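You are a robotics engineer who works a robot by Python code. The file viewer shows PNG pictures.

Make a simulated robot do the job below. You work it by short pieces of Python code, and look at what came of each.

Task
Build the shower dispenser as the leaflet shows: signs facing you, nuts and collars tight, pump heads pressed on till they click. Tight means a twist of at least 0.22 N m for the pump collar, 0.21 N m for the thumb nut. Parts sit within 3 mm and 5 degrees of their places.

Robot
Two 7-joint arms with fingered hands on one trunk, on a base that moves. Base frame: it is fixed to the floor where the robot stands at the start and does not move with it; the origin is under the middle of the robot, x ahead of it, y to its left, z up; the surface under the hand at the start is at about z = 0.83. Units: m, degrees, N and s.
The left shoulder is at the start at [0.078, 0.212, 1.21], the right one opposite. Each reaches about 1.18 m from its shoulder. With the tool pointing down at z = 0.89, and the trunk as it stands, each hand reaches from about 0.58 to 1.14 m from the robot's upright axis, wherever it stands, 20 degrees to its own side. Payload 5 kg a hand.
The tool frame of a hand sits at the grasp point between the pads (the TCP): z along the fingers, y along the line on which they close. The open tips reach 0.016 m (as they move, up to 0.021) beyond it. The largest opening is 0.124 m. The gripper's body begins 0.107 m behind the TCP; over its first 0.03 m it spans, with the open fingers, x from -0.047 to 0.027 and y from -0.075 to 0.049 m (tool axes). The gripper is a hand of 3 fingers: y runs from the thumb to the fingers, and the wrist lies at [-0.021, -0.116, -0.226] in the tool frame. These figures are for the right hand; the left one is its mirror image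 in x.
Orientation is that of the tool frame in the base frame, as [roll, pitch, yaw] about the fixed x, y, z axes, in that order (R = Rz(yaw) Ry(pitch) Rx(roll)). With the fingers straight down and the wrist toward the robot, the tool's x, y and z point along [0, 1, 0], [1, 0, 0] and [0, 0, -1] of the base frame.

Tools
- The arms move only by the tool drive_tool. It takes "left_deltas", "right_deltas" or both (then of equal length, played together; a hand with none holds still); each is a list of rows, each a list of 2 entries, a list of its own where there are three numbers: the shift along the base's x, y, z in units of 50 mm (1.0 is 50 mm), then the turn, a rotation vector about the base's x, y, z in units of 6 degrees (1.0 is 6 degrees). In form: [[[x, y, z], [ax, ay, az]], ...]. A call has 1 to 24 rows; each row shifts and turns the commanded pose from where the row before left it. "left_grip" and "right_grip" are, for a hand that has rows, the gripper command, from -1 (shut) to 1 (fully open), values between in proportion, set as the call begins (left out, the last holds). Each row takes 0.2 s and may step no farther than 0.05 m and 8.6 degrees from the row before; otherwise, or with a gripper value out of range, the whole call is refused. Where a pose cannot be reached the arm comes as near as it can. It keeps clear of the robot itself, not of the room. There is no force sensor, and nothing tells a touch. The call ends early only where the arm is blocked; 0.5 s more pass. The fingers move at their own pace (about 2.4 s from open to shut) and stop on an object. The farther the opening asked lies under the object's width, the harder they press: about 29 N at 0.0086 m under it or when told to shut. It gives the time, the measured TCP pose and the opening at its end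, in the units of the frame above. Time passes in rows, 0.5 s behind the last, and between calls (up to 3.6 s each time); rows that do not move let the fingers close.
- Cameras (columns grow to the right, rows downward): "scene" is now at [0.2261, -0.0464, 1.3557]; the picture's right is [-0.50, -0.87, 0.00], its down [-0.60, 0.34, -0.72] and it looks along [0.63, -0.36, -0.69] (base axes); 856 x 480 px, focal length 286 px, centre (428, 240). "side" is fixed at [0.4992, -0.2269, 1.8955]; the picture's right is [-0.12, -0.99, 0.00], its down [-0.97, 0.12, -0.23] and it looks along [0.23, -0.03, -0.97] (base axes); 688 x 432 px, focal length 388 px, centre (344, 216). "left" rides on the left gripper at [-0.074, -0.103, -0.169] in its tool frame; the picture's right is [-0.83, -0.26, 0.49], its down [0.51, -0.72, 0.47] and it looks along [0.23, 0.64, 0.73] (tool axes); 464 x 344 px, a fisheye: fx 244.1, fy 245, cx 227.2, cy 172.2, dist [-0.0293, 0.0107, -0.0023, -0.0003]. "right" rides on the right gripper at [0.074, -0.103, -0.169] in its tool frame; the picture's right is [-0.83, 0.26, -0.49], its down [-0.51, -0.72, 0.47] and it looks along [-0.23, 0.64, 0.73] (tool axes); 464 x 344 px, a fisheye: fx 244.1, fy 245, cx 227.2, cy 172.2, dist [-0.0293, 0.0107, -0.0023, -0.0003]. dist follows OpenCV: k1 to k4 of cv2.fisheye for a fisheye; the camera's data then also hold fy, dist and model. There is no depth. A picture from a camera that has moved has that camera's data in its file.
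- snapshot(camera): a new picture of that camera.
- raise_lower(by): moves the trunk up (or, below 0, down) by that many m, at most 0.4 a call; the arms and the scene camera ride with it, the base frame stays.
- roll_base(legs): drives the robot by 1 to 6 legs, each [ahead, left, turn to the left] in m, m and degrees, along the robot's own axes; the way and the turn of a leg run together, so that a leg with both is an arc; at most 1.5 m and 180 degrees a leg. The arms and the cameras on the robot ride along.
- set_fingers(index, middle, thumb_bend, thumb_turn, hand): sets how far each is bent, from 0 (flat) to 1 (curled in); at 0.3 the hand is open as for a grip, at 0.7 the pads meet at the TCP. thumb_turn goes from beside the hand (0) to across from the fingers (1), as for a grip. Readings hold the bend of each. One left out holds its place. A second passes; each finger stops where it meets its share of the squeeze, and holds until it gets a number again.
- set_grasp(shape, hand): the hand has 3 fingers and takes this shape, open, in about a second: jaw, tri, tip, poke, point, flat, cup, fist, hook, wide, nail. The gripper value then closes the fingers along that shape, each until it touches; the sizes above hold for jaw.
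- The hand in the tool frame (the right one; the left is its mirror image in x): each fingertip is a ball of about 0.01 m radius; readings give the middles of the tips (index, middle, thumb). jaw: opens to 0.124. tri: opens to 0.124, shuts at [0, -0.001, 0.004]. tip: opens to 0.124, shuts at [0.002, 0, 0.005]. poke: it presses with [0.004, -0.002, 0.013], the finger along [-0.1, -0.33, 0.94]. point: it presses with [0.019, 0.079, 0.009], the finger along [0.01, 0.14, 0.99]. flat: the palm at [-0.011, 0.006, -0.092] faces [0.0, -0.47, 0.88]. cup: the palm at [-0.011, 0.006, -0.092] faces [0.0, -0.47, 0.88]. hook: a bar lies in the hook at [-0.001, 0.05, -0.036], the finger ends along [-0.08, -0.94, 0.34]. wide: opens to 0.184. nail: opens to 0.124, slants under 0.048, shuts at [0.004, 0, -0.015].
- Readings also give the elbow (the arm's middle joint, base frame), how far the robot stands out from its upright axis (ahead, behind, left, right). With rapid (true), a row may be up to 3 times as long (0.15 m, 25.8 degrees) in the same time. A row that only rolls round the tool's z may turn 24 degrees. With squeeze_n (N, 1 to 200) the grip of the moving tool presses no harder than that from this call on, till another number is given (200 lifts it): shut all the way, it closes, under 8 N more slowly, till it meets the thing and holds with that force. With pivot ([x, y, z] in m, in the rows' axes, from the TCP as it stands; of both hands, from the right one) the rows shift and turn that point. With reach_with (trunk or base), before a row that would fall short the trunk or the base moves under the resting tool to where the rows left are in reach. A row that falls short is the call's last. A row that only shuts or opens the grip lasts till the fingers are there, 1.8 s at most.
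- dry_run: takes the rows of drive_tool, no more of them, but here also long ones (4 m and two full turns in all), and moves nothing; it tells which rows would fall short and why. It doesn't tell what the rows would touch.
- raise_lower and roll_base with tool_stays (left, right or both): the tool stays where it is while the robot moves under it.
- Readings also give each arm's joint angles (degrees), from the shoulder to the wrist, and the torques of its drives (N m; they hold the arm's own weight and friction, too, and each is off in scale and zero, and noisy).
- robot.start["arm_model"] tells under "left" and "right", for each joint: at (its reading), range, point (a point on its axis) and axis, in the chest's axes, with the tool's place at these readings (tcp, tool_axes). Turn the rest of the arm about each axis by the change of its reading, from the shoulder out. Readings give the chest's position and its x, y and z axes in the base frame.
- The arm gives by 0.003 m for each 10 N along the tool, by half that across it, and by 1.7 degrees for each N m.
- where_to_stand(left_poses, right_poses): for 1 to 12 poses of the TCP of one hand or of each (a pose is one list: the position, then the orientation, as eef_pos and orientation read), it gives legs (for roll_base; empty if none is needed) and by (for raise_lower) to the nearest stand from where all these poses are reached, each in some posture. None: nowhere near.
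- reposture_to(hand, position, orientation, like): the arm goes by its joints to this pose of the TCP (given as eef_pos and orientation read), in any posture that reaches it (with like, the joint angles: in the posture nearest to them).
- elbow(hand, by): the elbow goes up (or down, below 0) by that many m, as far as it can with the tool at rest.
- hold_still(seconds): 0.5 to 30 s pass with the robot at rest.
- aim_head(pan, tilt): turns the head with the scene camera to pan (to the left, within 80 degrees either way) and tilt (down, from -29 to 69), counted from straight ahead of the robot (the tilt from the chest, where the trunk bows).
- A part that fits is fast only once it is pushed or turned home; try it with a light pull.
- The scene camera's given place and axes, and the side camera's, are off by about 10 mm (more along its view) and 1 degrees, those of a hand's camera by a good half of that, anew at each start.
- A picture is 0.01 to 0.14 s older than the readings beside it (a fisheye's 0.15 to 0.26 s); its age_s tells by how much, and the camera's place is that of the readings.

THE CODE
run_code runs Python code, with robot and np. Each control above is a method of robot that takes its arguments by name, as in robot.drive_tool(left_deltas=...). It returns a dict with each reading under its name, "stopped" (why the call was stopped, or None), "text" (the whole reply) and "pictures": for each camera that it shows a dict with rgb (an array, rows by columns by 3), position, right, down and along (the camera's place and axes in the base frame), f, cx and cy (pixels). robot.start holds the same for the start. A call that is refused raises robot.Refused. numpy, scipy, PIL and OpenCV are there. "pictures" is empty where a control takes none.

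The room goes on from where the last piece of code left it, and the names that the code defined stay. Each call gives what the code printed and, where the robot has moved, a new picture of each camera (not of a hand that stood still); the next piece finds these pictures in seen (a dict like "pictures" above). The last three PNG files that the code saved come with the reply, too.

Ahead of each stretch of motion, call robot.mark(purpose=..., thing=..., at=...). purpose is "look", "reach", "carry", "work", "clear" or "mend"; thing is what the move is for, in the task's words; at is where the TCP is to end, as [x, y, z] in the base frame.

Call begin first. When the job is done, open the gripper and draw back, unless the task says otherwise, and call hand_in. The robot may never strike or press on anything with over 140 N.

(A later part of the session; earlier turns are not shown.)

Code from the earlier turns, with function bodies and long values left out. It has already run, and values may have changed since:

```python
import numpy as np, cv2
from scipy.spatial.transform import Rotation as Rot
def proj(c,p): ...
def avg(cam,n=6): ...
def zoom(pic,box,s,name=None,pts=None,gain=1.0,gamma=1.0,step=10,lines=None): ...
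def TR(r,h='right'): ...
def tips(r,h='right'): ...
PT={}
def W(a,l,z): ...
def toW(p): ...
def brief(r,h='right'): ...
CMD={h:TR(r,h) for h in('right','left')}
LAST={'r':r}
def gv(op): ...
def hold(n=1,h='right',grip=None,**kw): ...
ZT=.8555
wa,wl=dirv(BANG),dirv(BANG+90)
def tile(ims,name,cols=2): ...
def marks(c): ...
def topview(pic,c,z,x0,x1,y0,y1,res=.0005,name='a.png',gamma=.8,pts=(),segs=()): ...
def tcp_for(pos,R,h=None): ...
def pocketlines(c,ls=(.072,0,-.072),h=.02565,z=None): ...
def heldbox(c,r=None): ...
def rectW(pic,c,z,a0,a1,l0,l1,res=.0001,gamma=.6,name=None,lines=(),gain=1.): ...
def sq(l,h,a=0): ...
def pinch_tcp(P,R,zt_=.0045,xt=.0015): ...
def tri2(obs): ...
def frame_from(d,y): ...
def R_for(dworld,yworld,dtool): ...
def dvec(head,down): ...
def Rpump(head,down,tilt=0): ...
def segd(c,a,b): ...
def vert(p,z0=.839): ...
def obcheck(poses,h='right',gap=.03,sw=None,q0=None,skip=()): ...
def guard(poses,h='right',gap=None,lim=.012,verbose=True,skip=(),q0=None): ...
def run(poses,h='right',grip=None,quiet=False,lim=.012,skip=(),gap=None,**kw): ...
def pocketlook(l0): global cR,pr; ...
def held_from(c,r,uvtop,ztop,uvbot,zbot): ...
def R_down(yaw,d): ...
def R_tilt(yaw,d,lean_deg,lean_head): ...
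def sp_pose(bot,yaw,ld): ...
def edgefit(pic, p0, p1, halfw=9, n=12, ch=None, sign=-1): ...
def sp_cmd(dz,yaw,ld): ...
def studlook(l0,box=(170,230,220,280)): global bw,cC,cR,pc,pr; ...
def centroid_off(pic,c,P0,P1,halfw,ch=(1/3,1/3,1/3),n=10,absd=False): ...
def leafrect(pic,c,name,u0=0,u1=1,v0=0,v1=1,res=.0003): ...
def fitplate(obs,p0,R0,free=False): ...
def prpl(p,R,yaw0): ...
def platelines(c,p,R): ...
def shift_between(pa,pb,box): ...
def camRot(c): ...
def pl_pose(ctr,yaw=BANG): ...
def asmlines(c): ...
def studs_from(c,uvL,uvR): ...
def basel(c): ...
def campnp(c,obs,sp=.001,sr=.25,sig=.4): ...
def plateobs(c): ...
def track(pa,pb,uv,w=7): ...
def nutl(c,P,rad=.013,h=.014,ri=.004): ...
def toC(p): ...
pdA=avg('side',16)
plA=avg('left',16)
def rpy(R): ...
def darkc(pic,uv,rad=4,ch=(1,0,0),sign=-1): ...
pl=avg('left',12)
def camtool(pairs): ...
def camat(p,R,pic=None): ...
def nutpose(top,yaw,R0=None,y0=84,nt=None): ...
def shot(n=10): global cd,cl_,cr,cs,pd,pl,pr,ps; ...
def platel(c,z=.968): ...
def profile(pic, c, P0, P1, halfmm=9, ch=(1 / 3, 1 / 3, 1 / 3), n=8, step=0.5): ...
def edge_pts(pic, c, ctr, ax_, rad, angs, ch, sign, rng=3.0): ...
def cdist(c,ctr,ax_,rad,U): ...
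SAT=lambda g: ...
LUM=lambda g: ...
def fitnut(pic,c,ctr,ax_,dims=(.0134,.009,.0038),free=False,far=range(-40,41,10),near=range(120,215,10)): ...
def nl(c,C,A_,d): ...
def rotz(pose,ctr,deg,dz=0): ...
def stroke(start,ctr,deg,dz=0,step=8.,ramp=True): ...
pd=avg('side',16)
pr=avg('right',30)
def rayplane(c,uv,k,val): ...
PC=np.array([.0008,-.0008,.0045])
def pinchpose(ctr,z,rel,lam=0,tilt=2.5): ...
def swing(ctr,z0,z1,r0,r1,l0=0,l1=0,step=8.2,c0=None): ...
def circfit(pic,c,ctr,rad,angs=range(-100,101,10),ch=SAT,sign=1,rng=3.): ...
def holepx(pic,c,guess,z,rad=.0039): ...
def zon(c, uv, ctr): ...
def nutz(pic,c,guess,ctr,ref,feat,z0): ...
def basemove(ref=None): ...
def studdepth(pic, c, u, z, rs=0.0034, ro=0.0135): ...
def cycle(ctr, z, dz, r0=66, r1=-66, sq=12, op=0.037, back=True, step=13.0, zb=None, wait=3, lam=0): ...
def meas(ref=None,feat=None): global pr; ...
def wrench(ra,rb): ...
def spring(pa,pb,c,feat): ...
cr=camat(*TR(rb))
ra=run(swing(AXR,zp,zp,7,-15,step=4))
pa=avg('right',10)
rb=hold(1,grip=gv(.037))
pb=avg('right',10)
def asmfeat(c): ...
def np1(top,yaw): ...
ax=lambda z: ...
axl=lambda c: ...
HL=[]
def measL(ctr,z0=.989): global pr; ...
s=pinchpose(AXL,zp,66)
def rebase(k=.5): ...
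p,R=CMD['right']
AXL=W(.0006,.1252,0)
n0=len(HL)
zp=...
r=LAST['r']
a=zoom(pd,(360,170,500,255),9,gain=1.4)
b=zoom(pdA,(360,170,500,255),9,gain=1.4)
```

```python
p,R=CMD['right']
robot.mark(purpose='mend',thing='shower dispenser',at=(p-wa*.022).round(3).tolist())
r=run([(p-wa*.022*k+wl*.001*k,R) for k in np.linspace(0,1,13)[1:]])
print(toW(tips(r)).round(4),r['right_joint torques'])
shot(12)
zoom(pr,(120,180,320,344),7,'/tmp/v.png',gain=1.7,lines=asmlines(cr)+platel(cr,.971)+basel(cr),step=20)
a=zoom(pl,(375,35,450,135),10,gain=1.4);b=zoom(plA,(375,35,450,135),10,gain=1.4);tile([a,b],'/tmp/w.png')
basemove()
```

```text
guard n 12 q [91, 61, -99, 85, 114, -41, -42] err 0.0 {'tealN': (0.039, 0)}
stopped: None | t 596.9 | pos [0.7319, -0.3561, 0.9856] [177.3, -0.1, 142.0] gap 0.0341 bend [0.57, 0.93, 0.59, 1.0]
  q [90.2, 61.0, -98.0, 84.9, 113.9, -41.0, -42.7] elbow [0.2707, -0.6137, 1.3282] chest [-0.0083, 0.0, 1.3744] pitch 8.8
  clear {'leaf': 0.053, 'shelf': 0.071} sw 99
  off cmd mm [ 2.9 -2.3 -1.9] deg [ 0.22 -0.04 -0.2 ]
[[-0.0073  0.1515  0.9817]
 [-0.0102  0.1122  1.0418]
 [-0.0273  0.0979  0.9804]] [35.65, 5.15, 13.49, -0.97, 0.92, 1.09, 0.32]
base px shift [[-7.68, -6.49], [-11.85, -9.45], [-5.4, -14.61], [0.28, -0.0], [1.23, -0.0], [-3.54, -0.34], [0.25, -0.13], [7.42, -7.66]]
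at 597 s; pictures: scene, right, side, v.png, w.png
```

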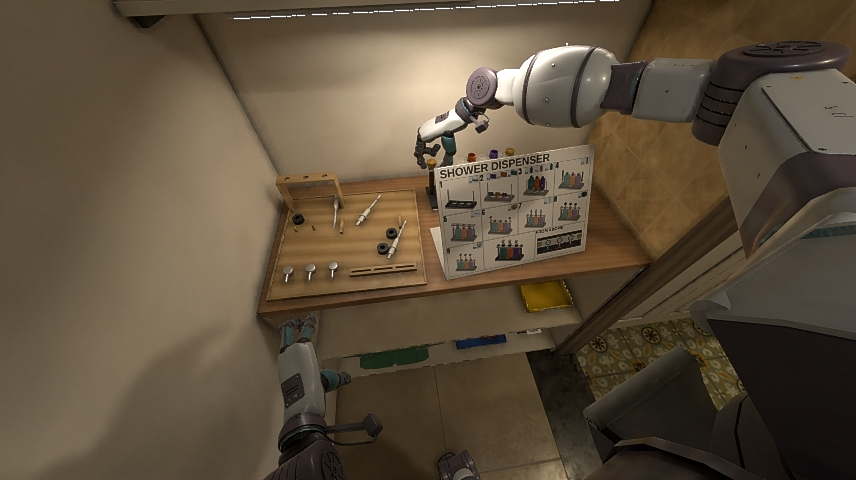

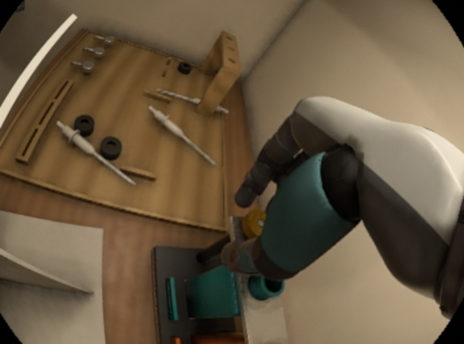

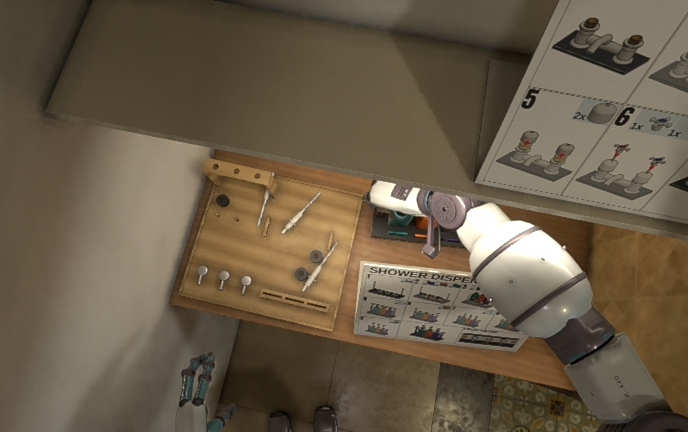

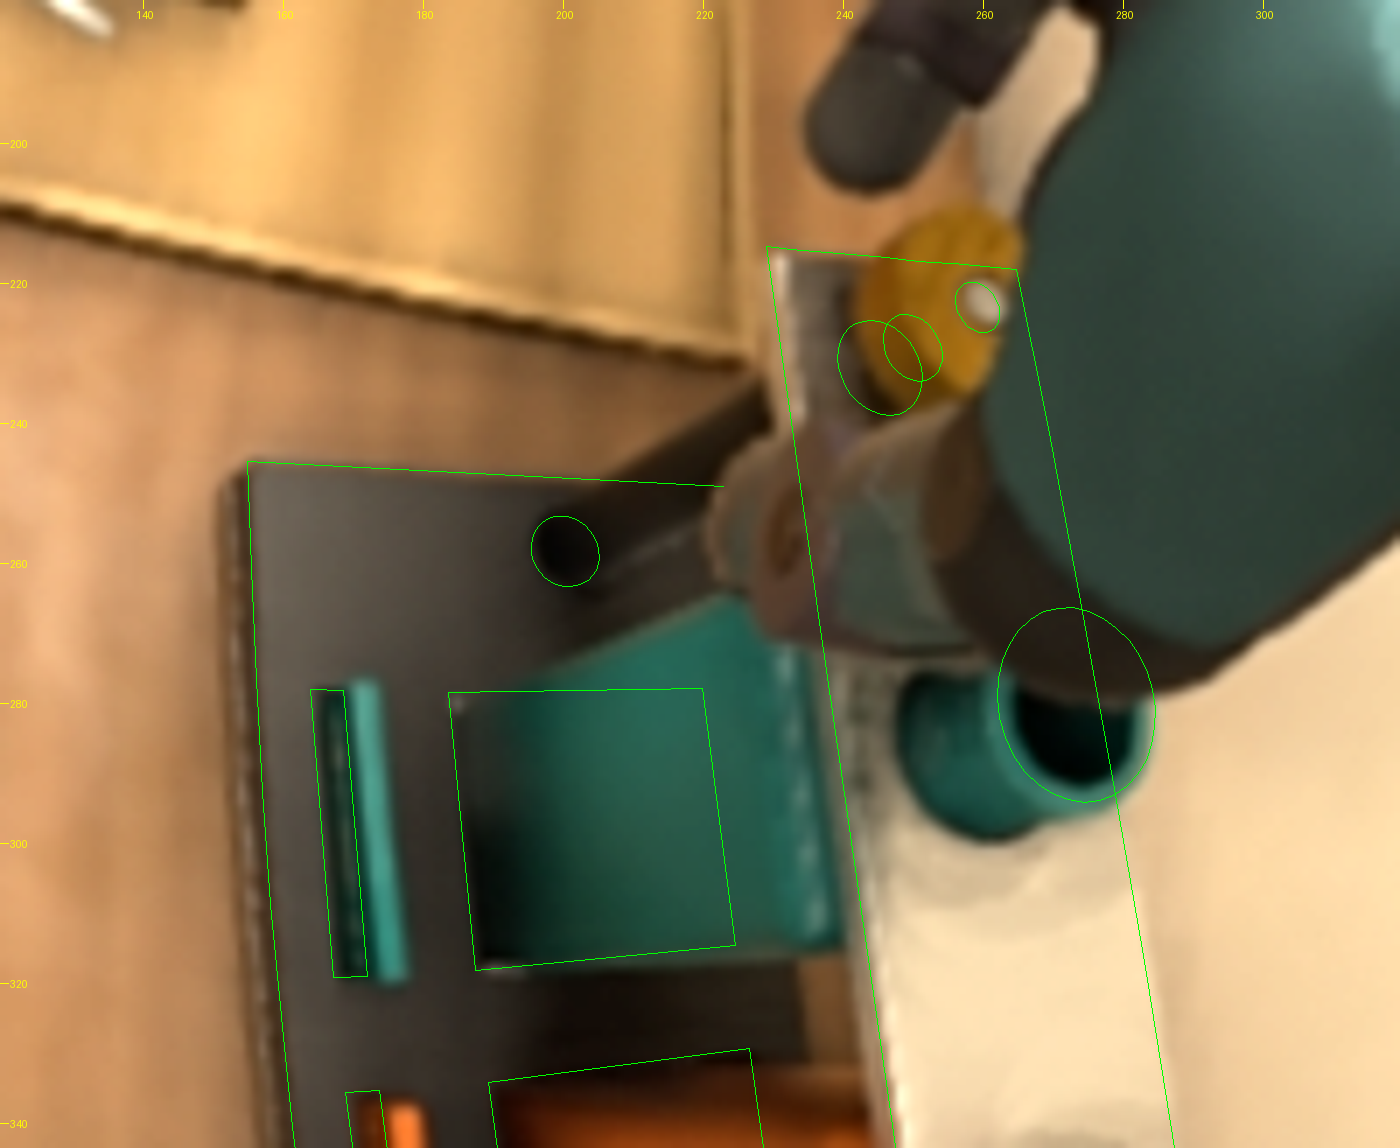

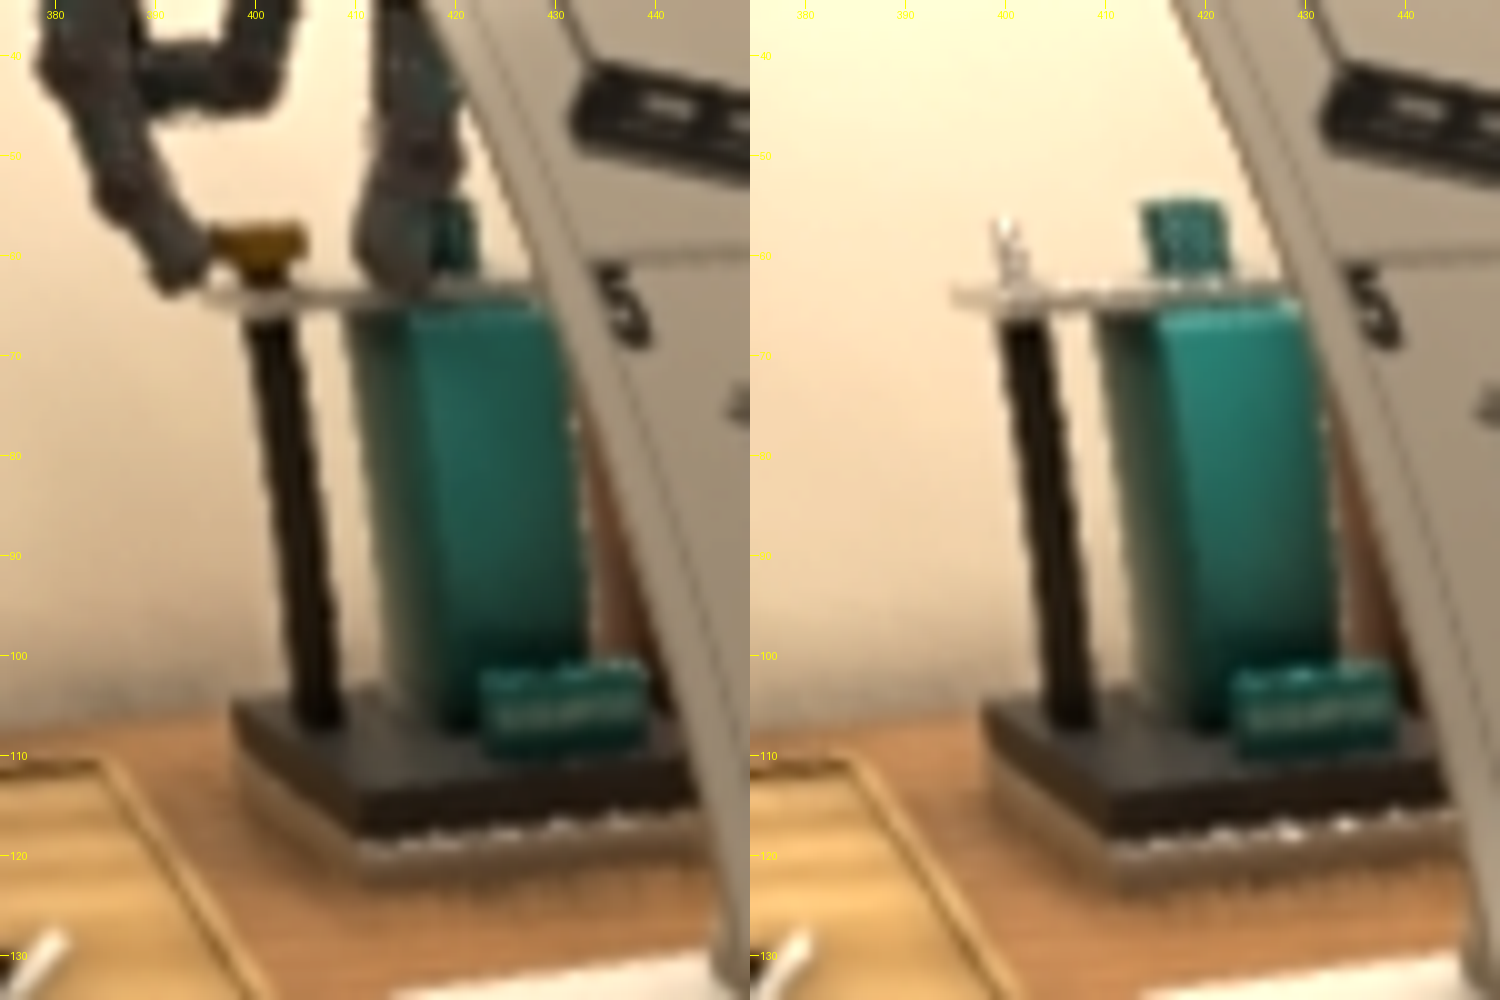

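```python
p,R=CMD['right'];CMD['right']=(p+np.array([.002,-.0015,-.002]),R)
p,R=CMD['right']; pcn=p+R@PC
AXL=W(.0008,.1250,0)
poses=[(p+[0,0,.004],R),(p+[0,0,.007],R)]+swing(AXL,pcn[2]+.007,.9865,66,22,c0=pcn,step=7)
r=run(poses,grip=gv(.039));print(toW(tips(r)).round(4))
shot(12);c=camat(*CMD['right']);u=holepx(pr,c,(237,225),.986);print(u,zon(c,u,AXL),zon(cr,u,AXL),studdepth(pr,c,u,.986))
a=zoom(pr,(185,175,285,275),8,gain=1.6,pts=[u]);b=zoom(pl,(380,40,425,72),18,gain=1.3,step=5);tile([a,b],'/tmp/t.png')
```

```text
guard n 10 q [99, 61, -109, 96, 59, -38, 45] err 0.0 {}
stopped: None | t 599.4 | pos [0.7532, -0.36, 0.991] [177.3, -0.2, 98.0] gap 0.0375 bend [0.56, 0.93, 0.58, 1.0]
  q [97.5, 61.2, -107.9, 96.4, 58.9, -38.3, 45.0] elbow [0.2716, -0.6119, 1.3544] chest [-0.0083, 0.0001, 1.3745] pitch 8.8
  clear {'leaf': 0.058, 'shelf': 0.083, 'back': 0.078} sw 103
  off cmd mm [ 1.2  1.1 -0. ] deg [ 0.23 -0.17 -0.2 ]
[[ 0.0298  0.137   0.9871]
 [ 0.0004  0.1107  1.0472]
 [-0.0252  0.1142  0.9849]]
[237.3052 224.5476] (np.float64(0.9861705562218246), np.float64(0.43149585527995393)) (np.float64(0.9869094034357897), np.float64(1.9345059931153905)) -0.23
at 599 s; pictures: scene, right, side, t.png
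```

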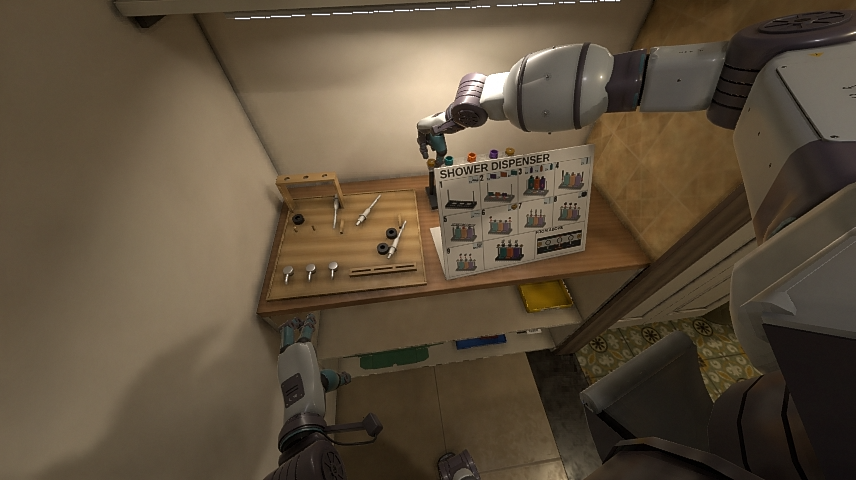

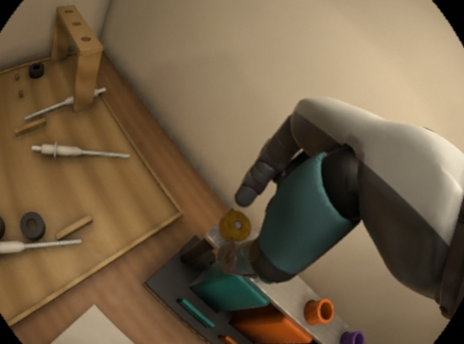

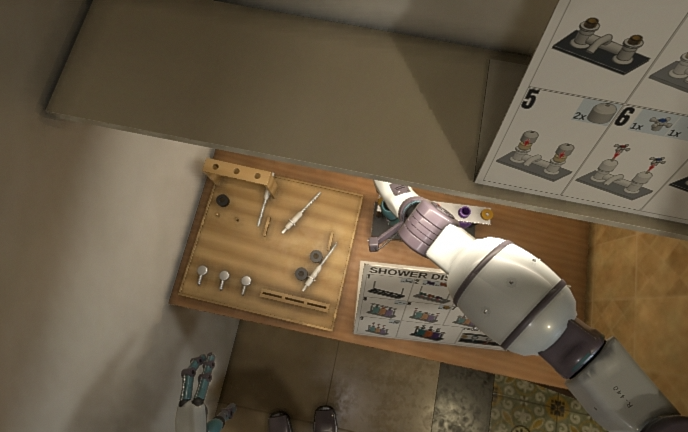

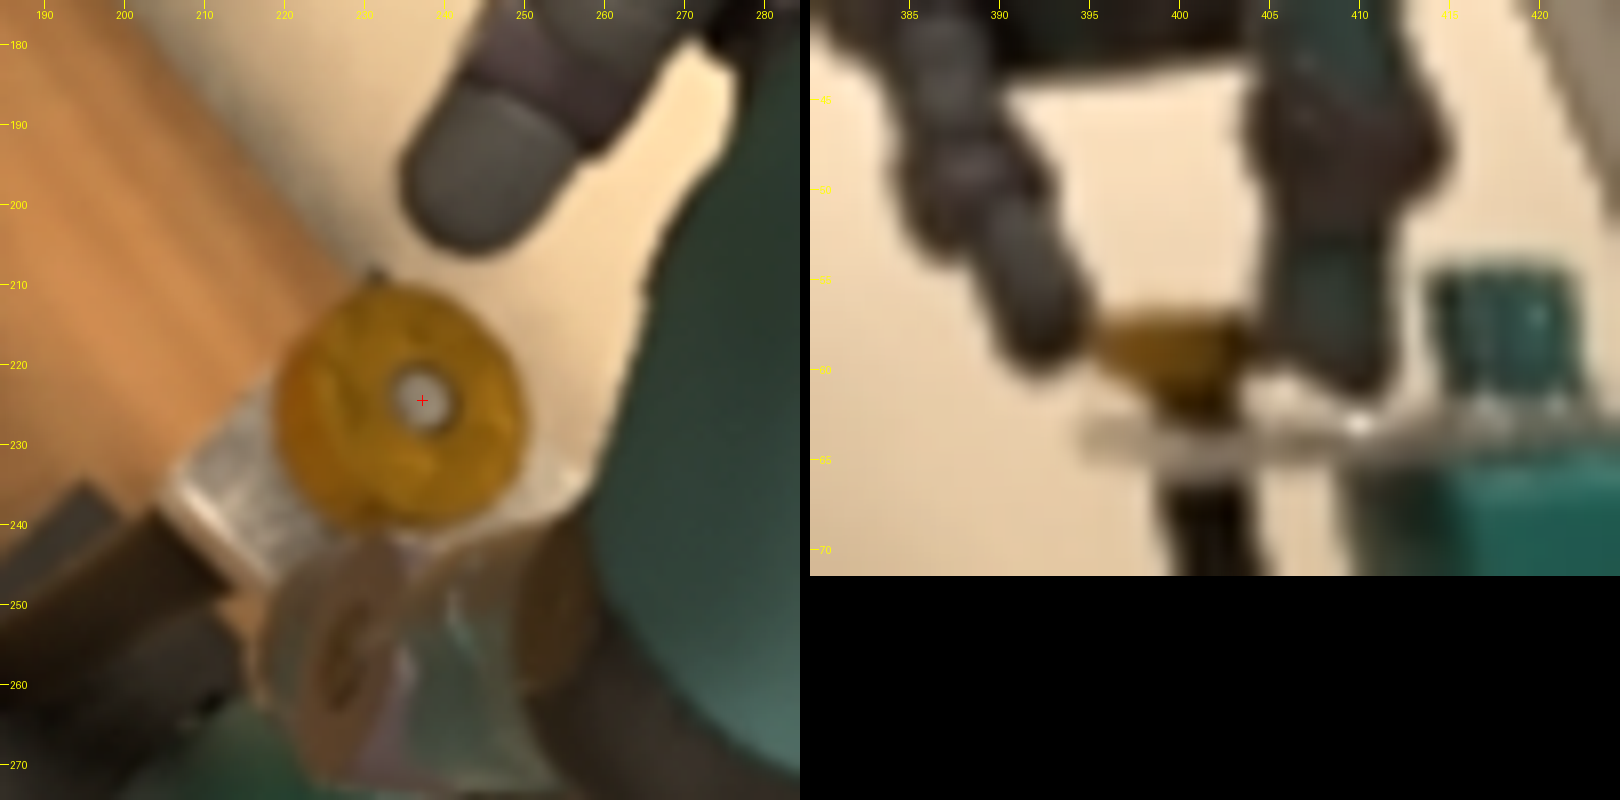

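```python
robot.mark(purpose='work',thing='thumb nut',at=W(.0008,.125,.9875).round(3).tolist())
AXL=W(.0006,.1253,0);zp=.9830
def twist(ctr,zp,r0,r1,sq,op,step=5):
    s=pinchpose(ctr,zp,r0); global pa,pb,ra,rb
    ra=run([s]*3+swing(ctr,zp,zp,r0,r1,step=step),grip=-1,squeeze_n=sq,quiet=True); pa=avg('right',10)
    print('gap',ra['right_finger_gap'],'tips x',np.array(ra['right_fingertips'])[[0,2],0],'off',((TR(ra)[0]-CMD['right'][0])*1000).round(1),np.degrees(Rot.from_matrix(TR(ra)[1]@CMD['right'][1].T).as_rotvec()).round(2),ra['right_joint torques'][4:])
    rb=hold(1,grip=gv(op),quiet=True); pb=avg('right',10); wrench(ra,rb)
    c=camat(*CMD['right']); spring(pa,pb,c,asmfeat(c))
r=run([pinchpose(AXL,zp+.001,22),pinchpose(AXL,zp,22)],quiet=True)
twist(AXL,zp,22,-32,18,.039)
shot(10);c=camat(*CMD['right']);u=holepx(pr,c,(238,223),.986);print(u,zon(c,u,AXL),studdepth(pr,c,u,.986))
tile([zoom(pa,(195,185,265,265),9,gain=1.8),zoom(pb,(195,185,265,265),9,gain=1.8),zoom(pl,(380,40,425,72),14,gain=1.3,step=5)],'/tmp/t.png',3)
```

```text
gap 0.0216 tips x [0.002  0.0007] off [-0.2  0.4 -0.6] [ 0.07  0.07 -0.1 ] [-0.66, 0.7, 0.27]
dtau [-1.   -0.54  0.14  2.72  0.29  0.42 -0.07] F [-1.   2.2  0.3] Mz 0.12 +- 0.10
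pnp [ 6.7 -0.3 -7.3] [-0.19  3.54 -1.8 ] res [ 0.6 -0.2  0.9  0.6 -1.1 -0.5  0.6  0.4 -1.1 -0.   0.1 -0.2]
[240.2247 221.7754] (np.float64(0.9880124236777609), np.float64(1.002288107473347)) -0.18
at 606 s; pictures: scene, right, side, t.png
```

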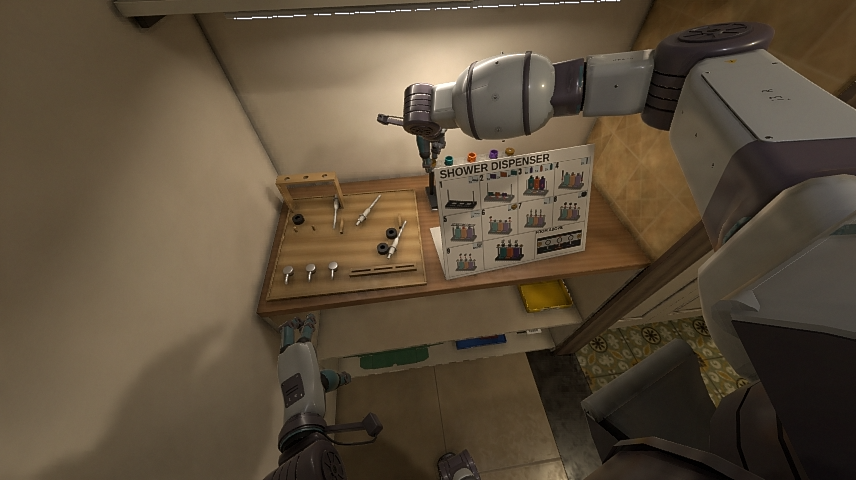

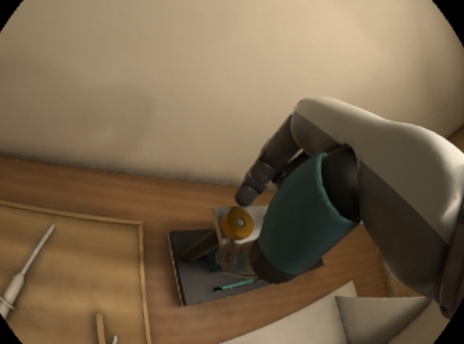

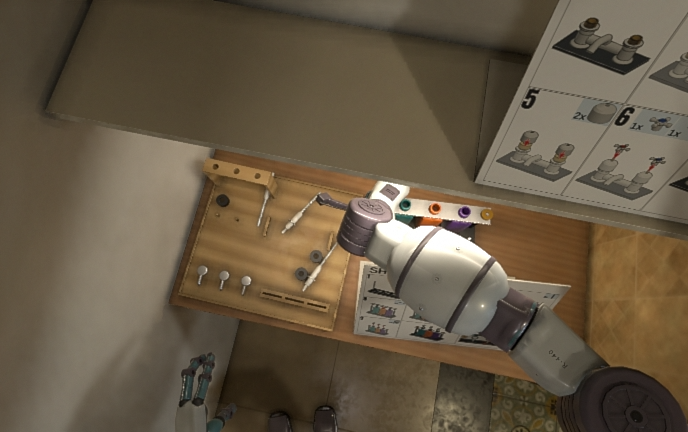

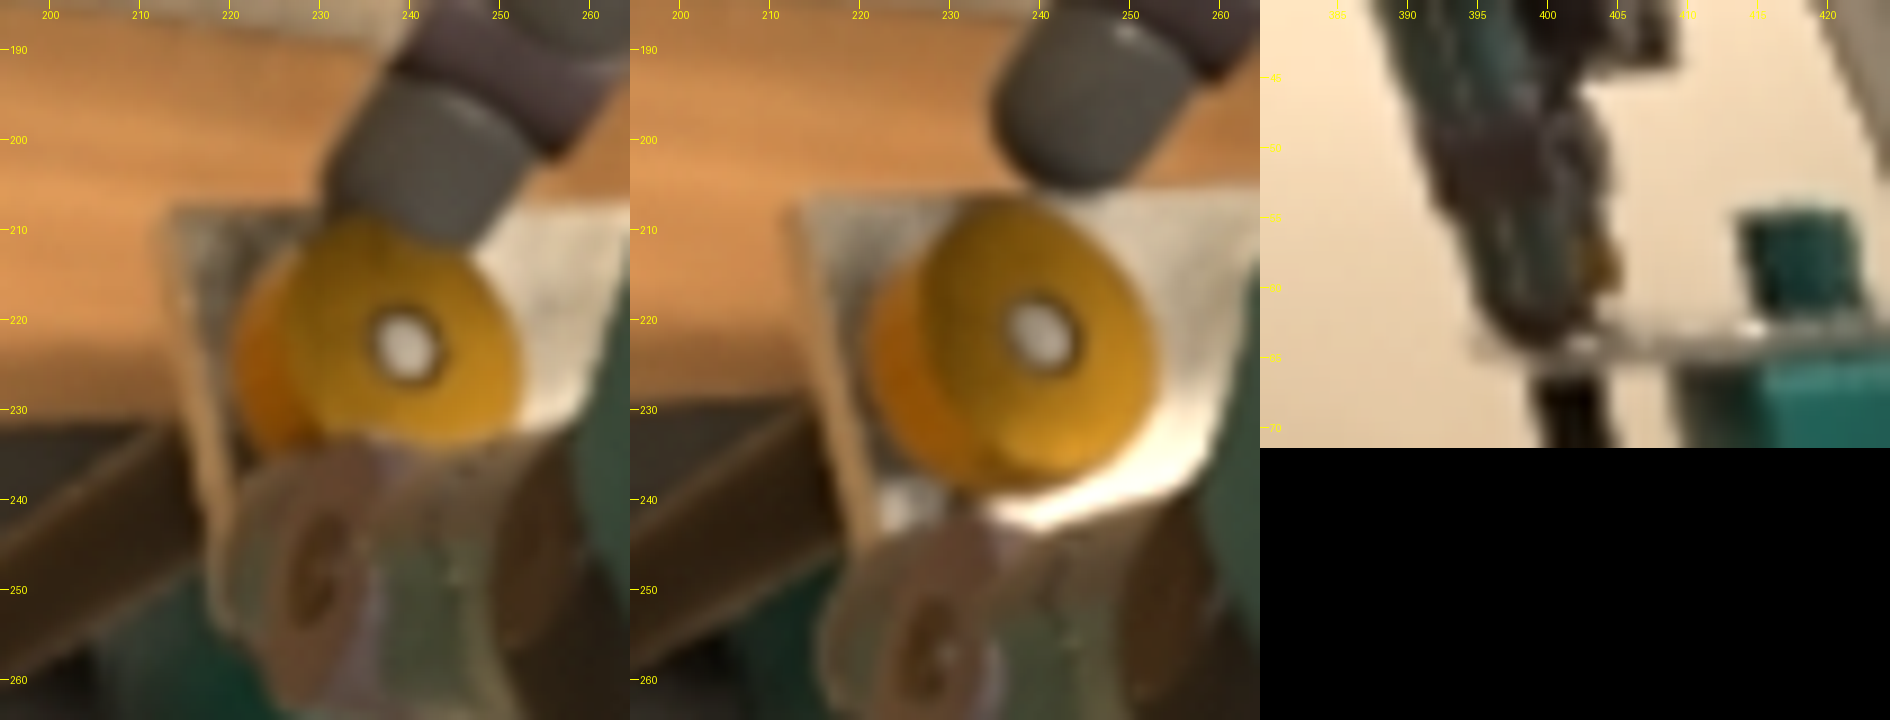

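```python
def asmfeat(c):
    Ps=[W(-.0015,-.072,.99),W(-.0015,0,.99),W(-.0015,.072,.99),W(-.05,-.097,.865),W(-.05,-.047,.865),W(-.05,.025,.865),W(-.05,.047,.865),W(-.05,.097,.865),W(-.061,-.139,ZT),W(-.061,.139,ZT),W(.036,.139,ZT),PT['tray BR'],PT['pump3 tip'],PT['pump2 tip'],PT['colB'],PT['foot BL'],PT['pump3 top']]
    out=[]
    for P_ in Ps:
        u=proj(c,P_)
        if 22<u[0]<440 and 22<u[1]<322 and not (u[0]>200 and 80<u[1]<295) and not (u[0]>330 and u[1]>80): out.append((tuple(u),P_[2]))
    return out
def backswing(ctr,z,r0,r1,lift=.003,step=7.,op=None):
    P_=swing(ctr,z,z,r0,r1,step=step); n=len(P_)
    return [(p+[0,0,lift*min(1,(i+1)/2,(n-1-i)/2)],R) for i,(p,R) in enumerate(P_)]
c=camat(*CMD['right']);spring(pa,pb,c,asmfeat(c))
zp=.9833
r=run(backswing(AXL,zp,-32,27),quiet=True)
twist(AXL,zp,27,-30,18,.039)
shot(10);c=camat(*CMD['right']);u=holepx(pr,c,(238,223),.986);print(u,zon(c,u,AXL),studdepth(pr,c,u,.986))
tile([zoom(pa,(195,185,265,265),9,gain=1.8),zoom(pb,(195,185,265,265),9,gain=1.8),zoom(pl,(380,40,425,72),14,gain=1.3,step=5)],'/tmp/t.png',3)
```

```text
pnp [-1.6 -3.3 -1.7] [ 1.09  0.23 -1.62] res [ 0.  -0.  -0.1  0.   0.  -0.  -0.  -0. ]
gap 0.022 tips x [ 0.0017 -0.0012] off [-0.3 -0.2  0.9] [-0.06 -0.5  -0.1 ] [-0.61, -0.22, 0.2]
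dtau [-0.69  2.51 -0.22  0.09  0.37 -0.6  -0.25] F [-3.6 -1.1  1.1] Mz 0.12 +- 0.11
pnp [-2.3 -1.5  0.8] [ 0.24 -0.25 -0.6 ] res [ 0.   0.  -0.1  0.   0.1 -0.  -0.  -0. ]
[238.7748 222.2986] (np.float64(0.9863358277519441), np.float64(1.3298468215248203)) 0.14
at 614 s; pictures: scene, side, t.png
```

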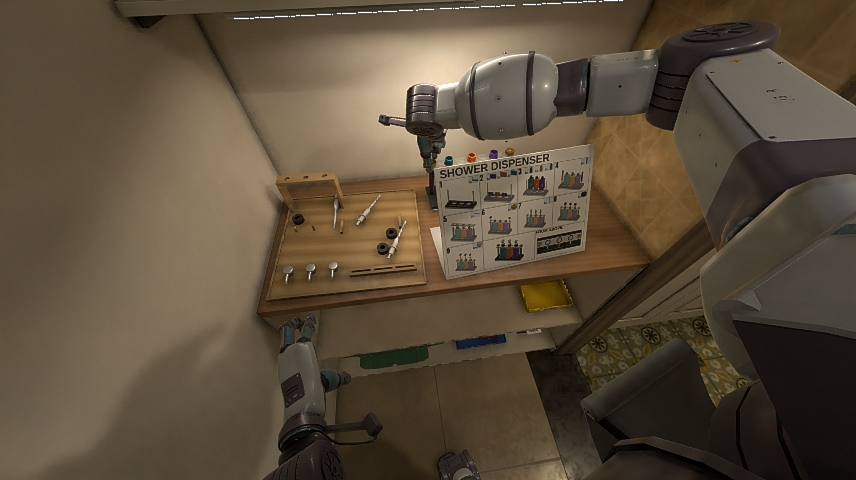

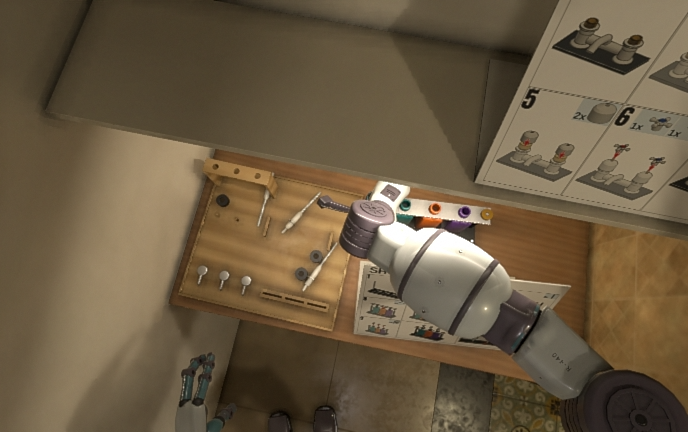

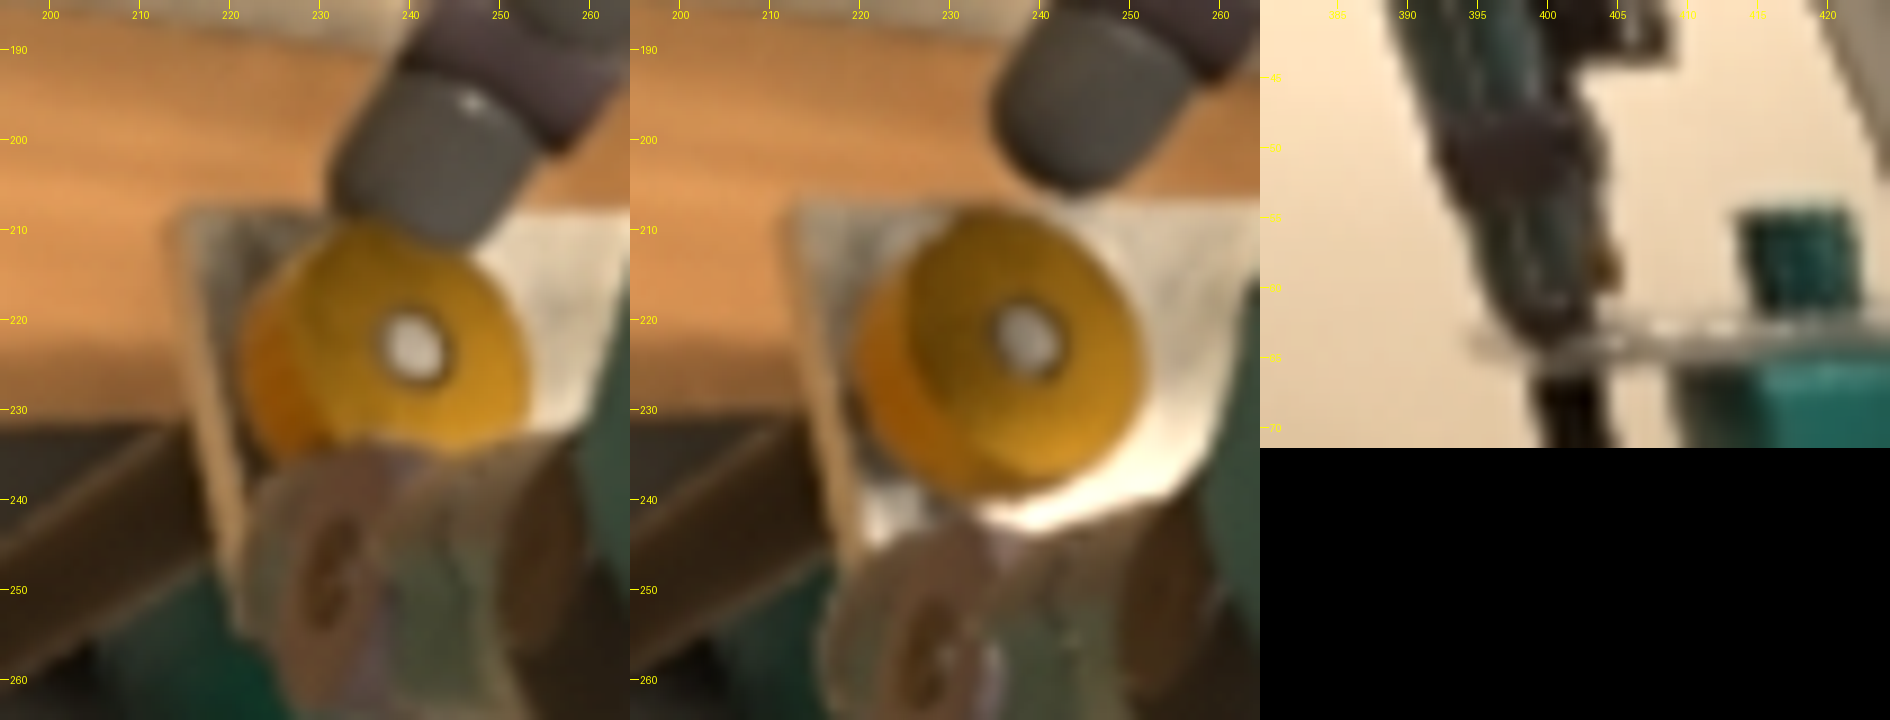

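```python
r=run(backswing(AXL,zp,-30,27),quiet=True)
twist(AXL,zp,27,-24,20,.039)
shot(10);c=camat(*CMD['right']);u=holepx(pr,c,(238,223),.986);print(u,zon(c,u,AXL),studdepth(pr,c,u,.986))
tile([zoom(pa,(195,185,265,265),9,gain=1.8),zoom(pb,(195,185,265,265),9,gain=1.8),zoom(pl,(380,40,425,72),14,gain=1.3,step=5)],'/tmp/t.png',3)
zoom(pb,(0,100,464,344),4,'/tmp/v.png',gain=1.5,pts=[u for u,z in asmfeat(c)],step=20);
```

```text
gap 0.0195 tips x [ 0.0021 -0.0026] off [0.3 0.4 0.7] [ 0.13 -0.48  0.6 ] [0.09, -0.3, 0.37]
dtau [-1.64  1.31 -1.22  0.86  0.98 -0.71  0.03] F [-5.   0.3  0.1] Mz -0.29 +- 0.10
pnp [-1.8 -0.  -0.2] [ 0.12  0.15 -0.32] res [-0.  -0.   0.1  0.1 -0.  -0.  -0.1 -0.   0.1 -0. ]
[239.8223 221.6091] (np.float64(0.9880016566841662), np.float64(1.3126806594793845)) 0.2
at 623 s; pictures: scene, right, side, t.png, v.png
```

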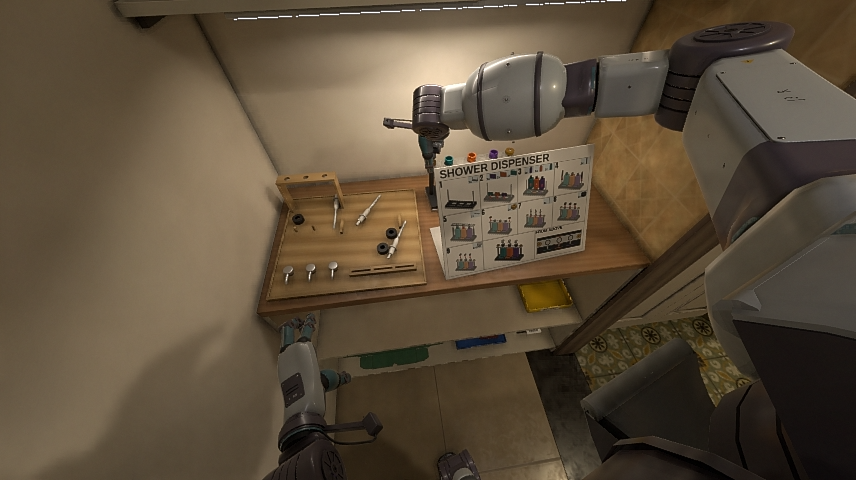

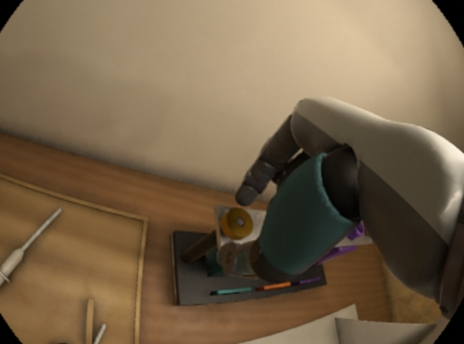

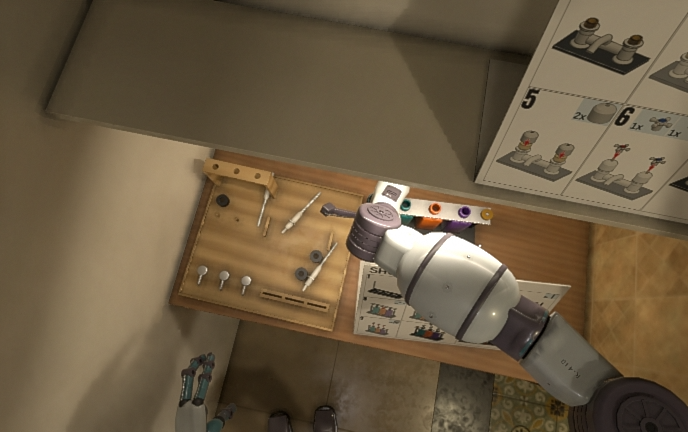

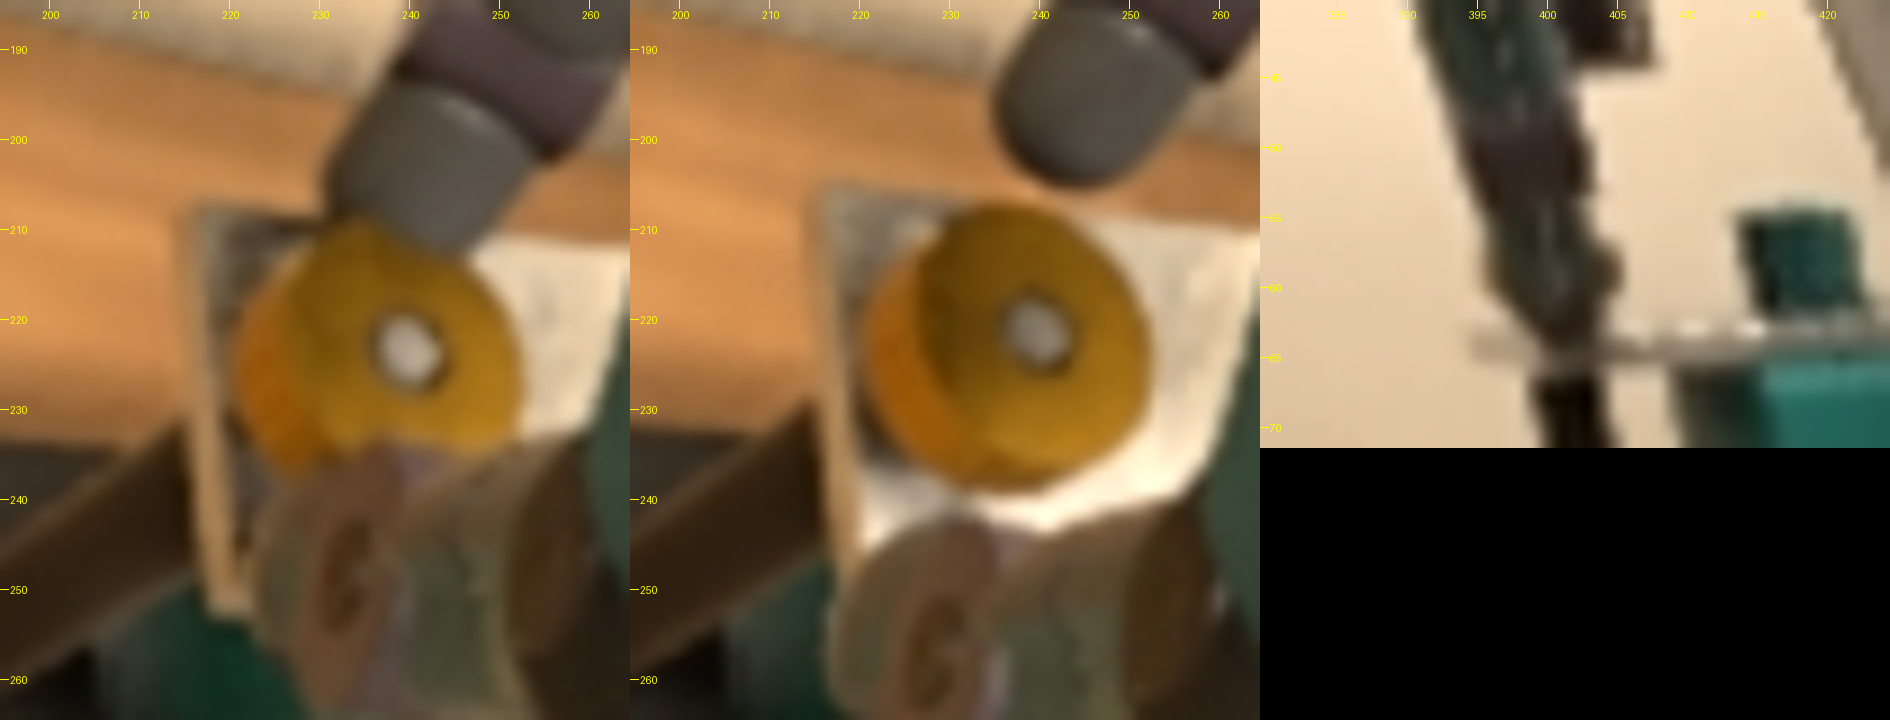

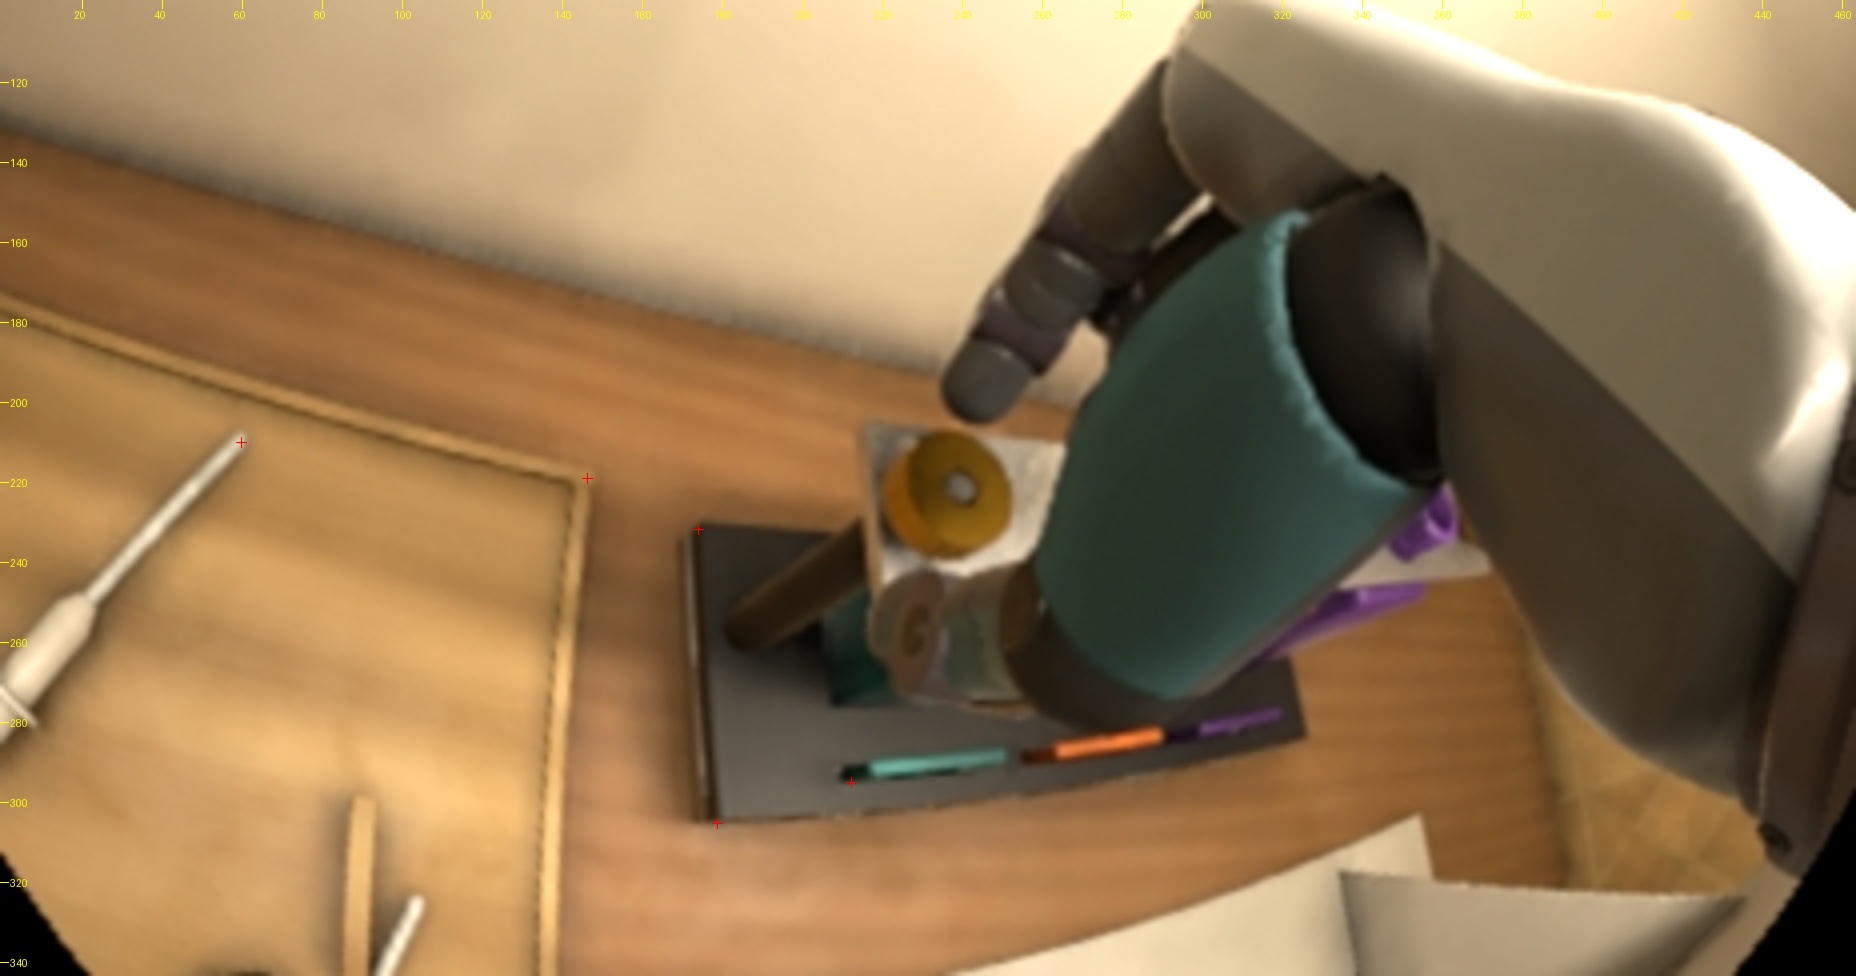

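```python
zp=.9831;AXL=W(.0012,.1252,0)
r=run(backswing(AXL,zp,-24,17),quiet=True)
twist(AXL,zp,17,-15,23,.039,step=4)
shot(10);c=camat(*CMD['right']);u=holepx(pr,c,(238,223),.986);print(u,zon(c,u,AXL),studdepth(pr,c,u,.986));basemove()
tile([zoom(pa,(195,185,265,265),9,gain=1.8),zoom(pb,(195,185,265,265),9,gain=1.8),zoom(pl,(380,40,425,72),14,gain=1.3,step=5)],'/tmp/t.png',3)
```

```text
gap 0.0225 tips x [ 0.0019 -0.003 ] off [-0.9  0.6  0.2] [-0.18 -0.13 -0.1 ] [-0.39, 0.67, 0.56]
dtau [-0.11 -0.06 -0.38  1.77  0.51  0.13  0.18] F [-1.8  2.   0.4] Mz -0.22 +- 0.10
pnp [ 0.2  0.4 -0.2] [-0.38  0.43 -0.66] res [-0.  -0.1 -0.   0.  -0.1  0.1  0.1  0.  -0.1  0.1  0.1 -0.1  0.1 -0.3  0.1  0.1 -0.1 -0.   0.1 -0.1 -0.1  0.2]
[239.3161 222.3121] (np.float64(0.9867185722239422), np.float64(1.059154413466249)) 0.11
base px shift [[-0.83, -0.82], [0.72, 0.0], [0.03, -0.18], [-14.36, 14.6], [-7.0, -6.0], [-8.15, -5.21], [3.53, -0.86], [7.14, -10.24]]
at 630 s; pictures: scene, right, side, t.png
```

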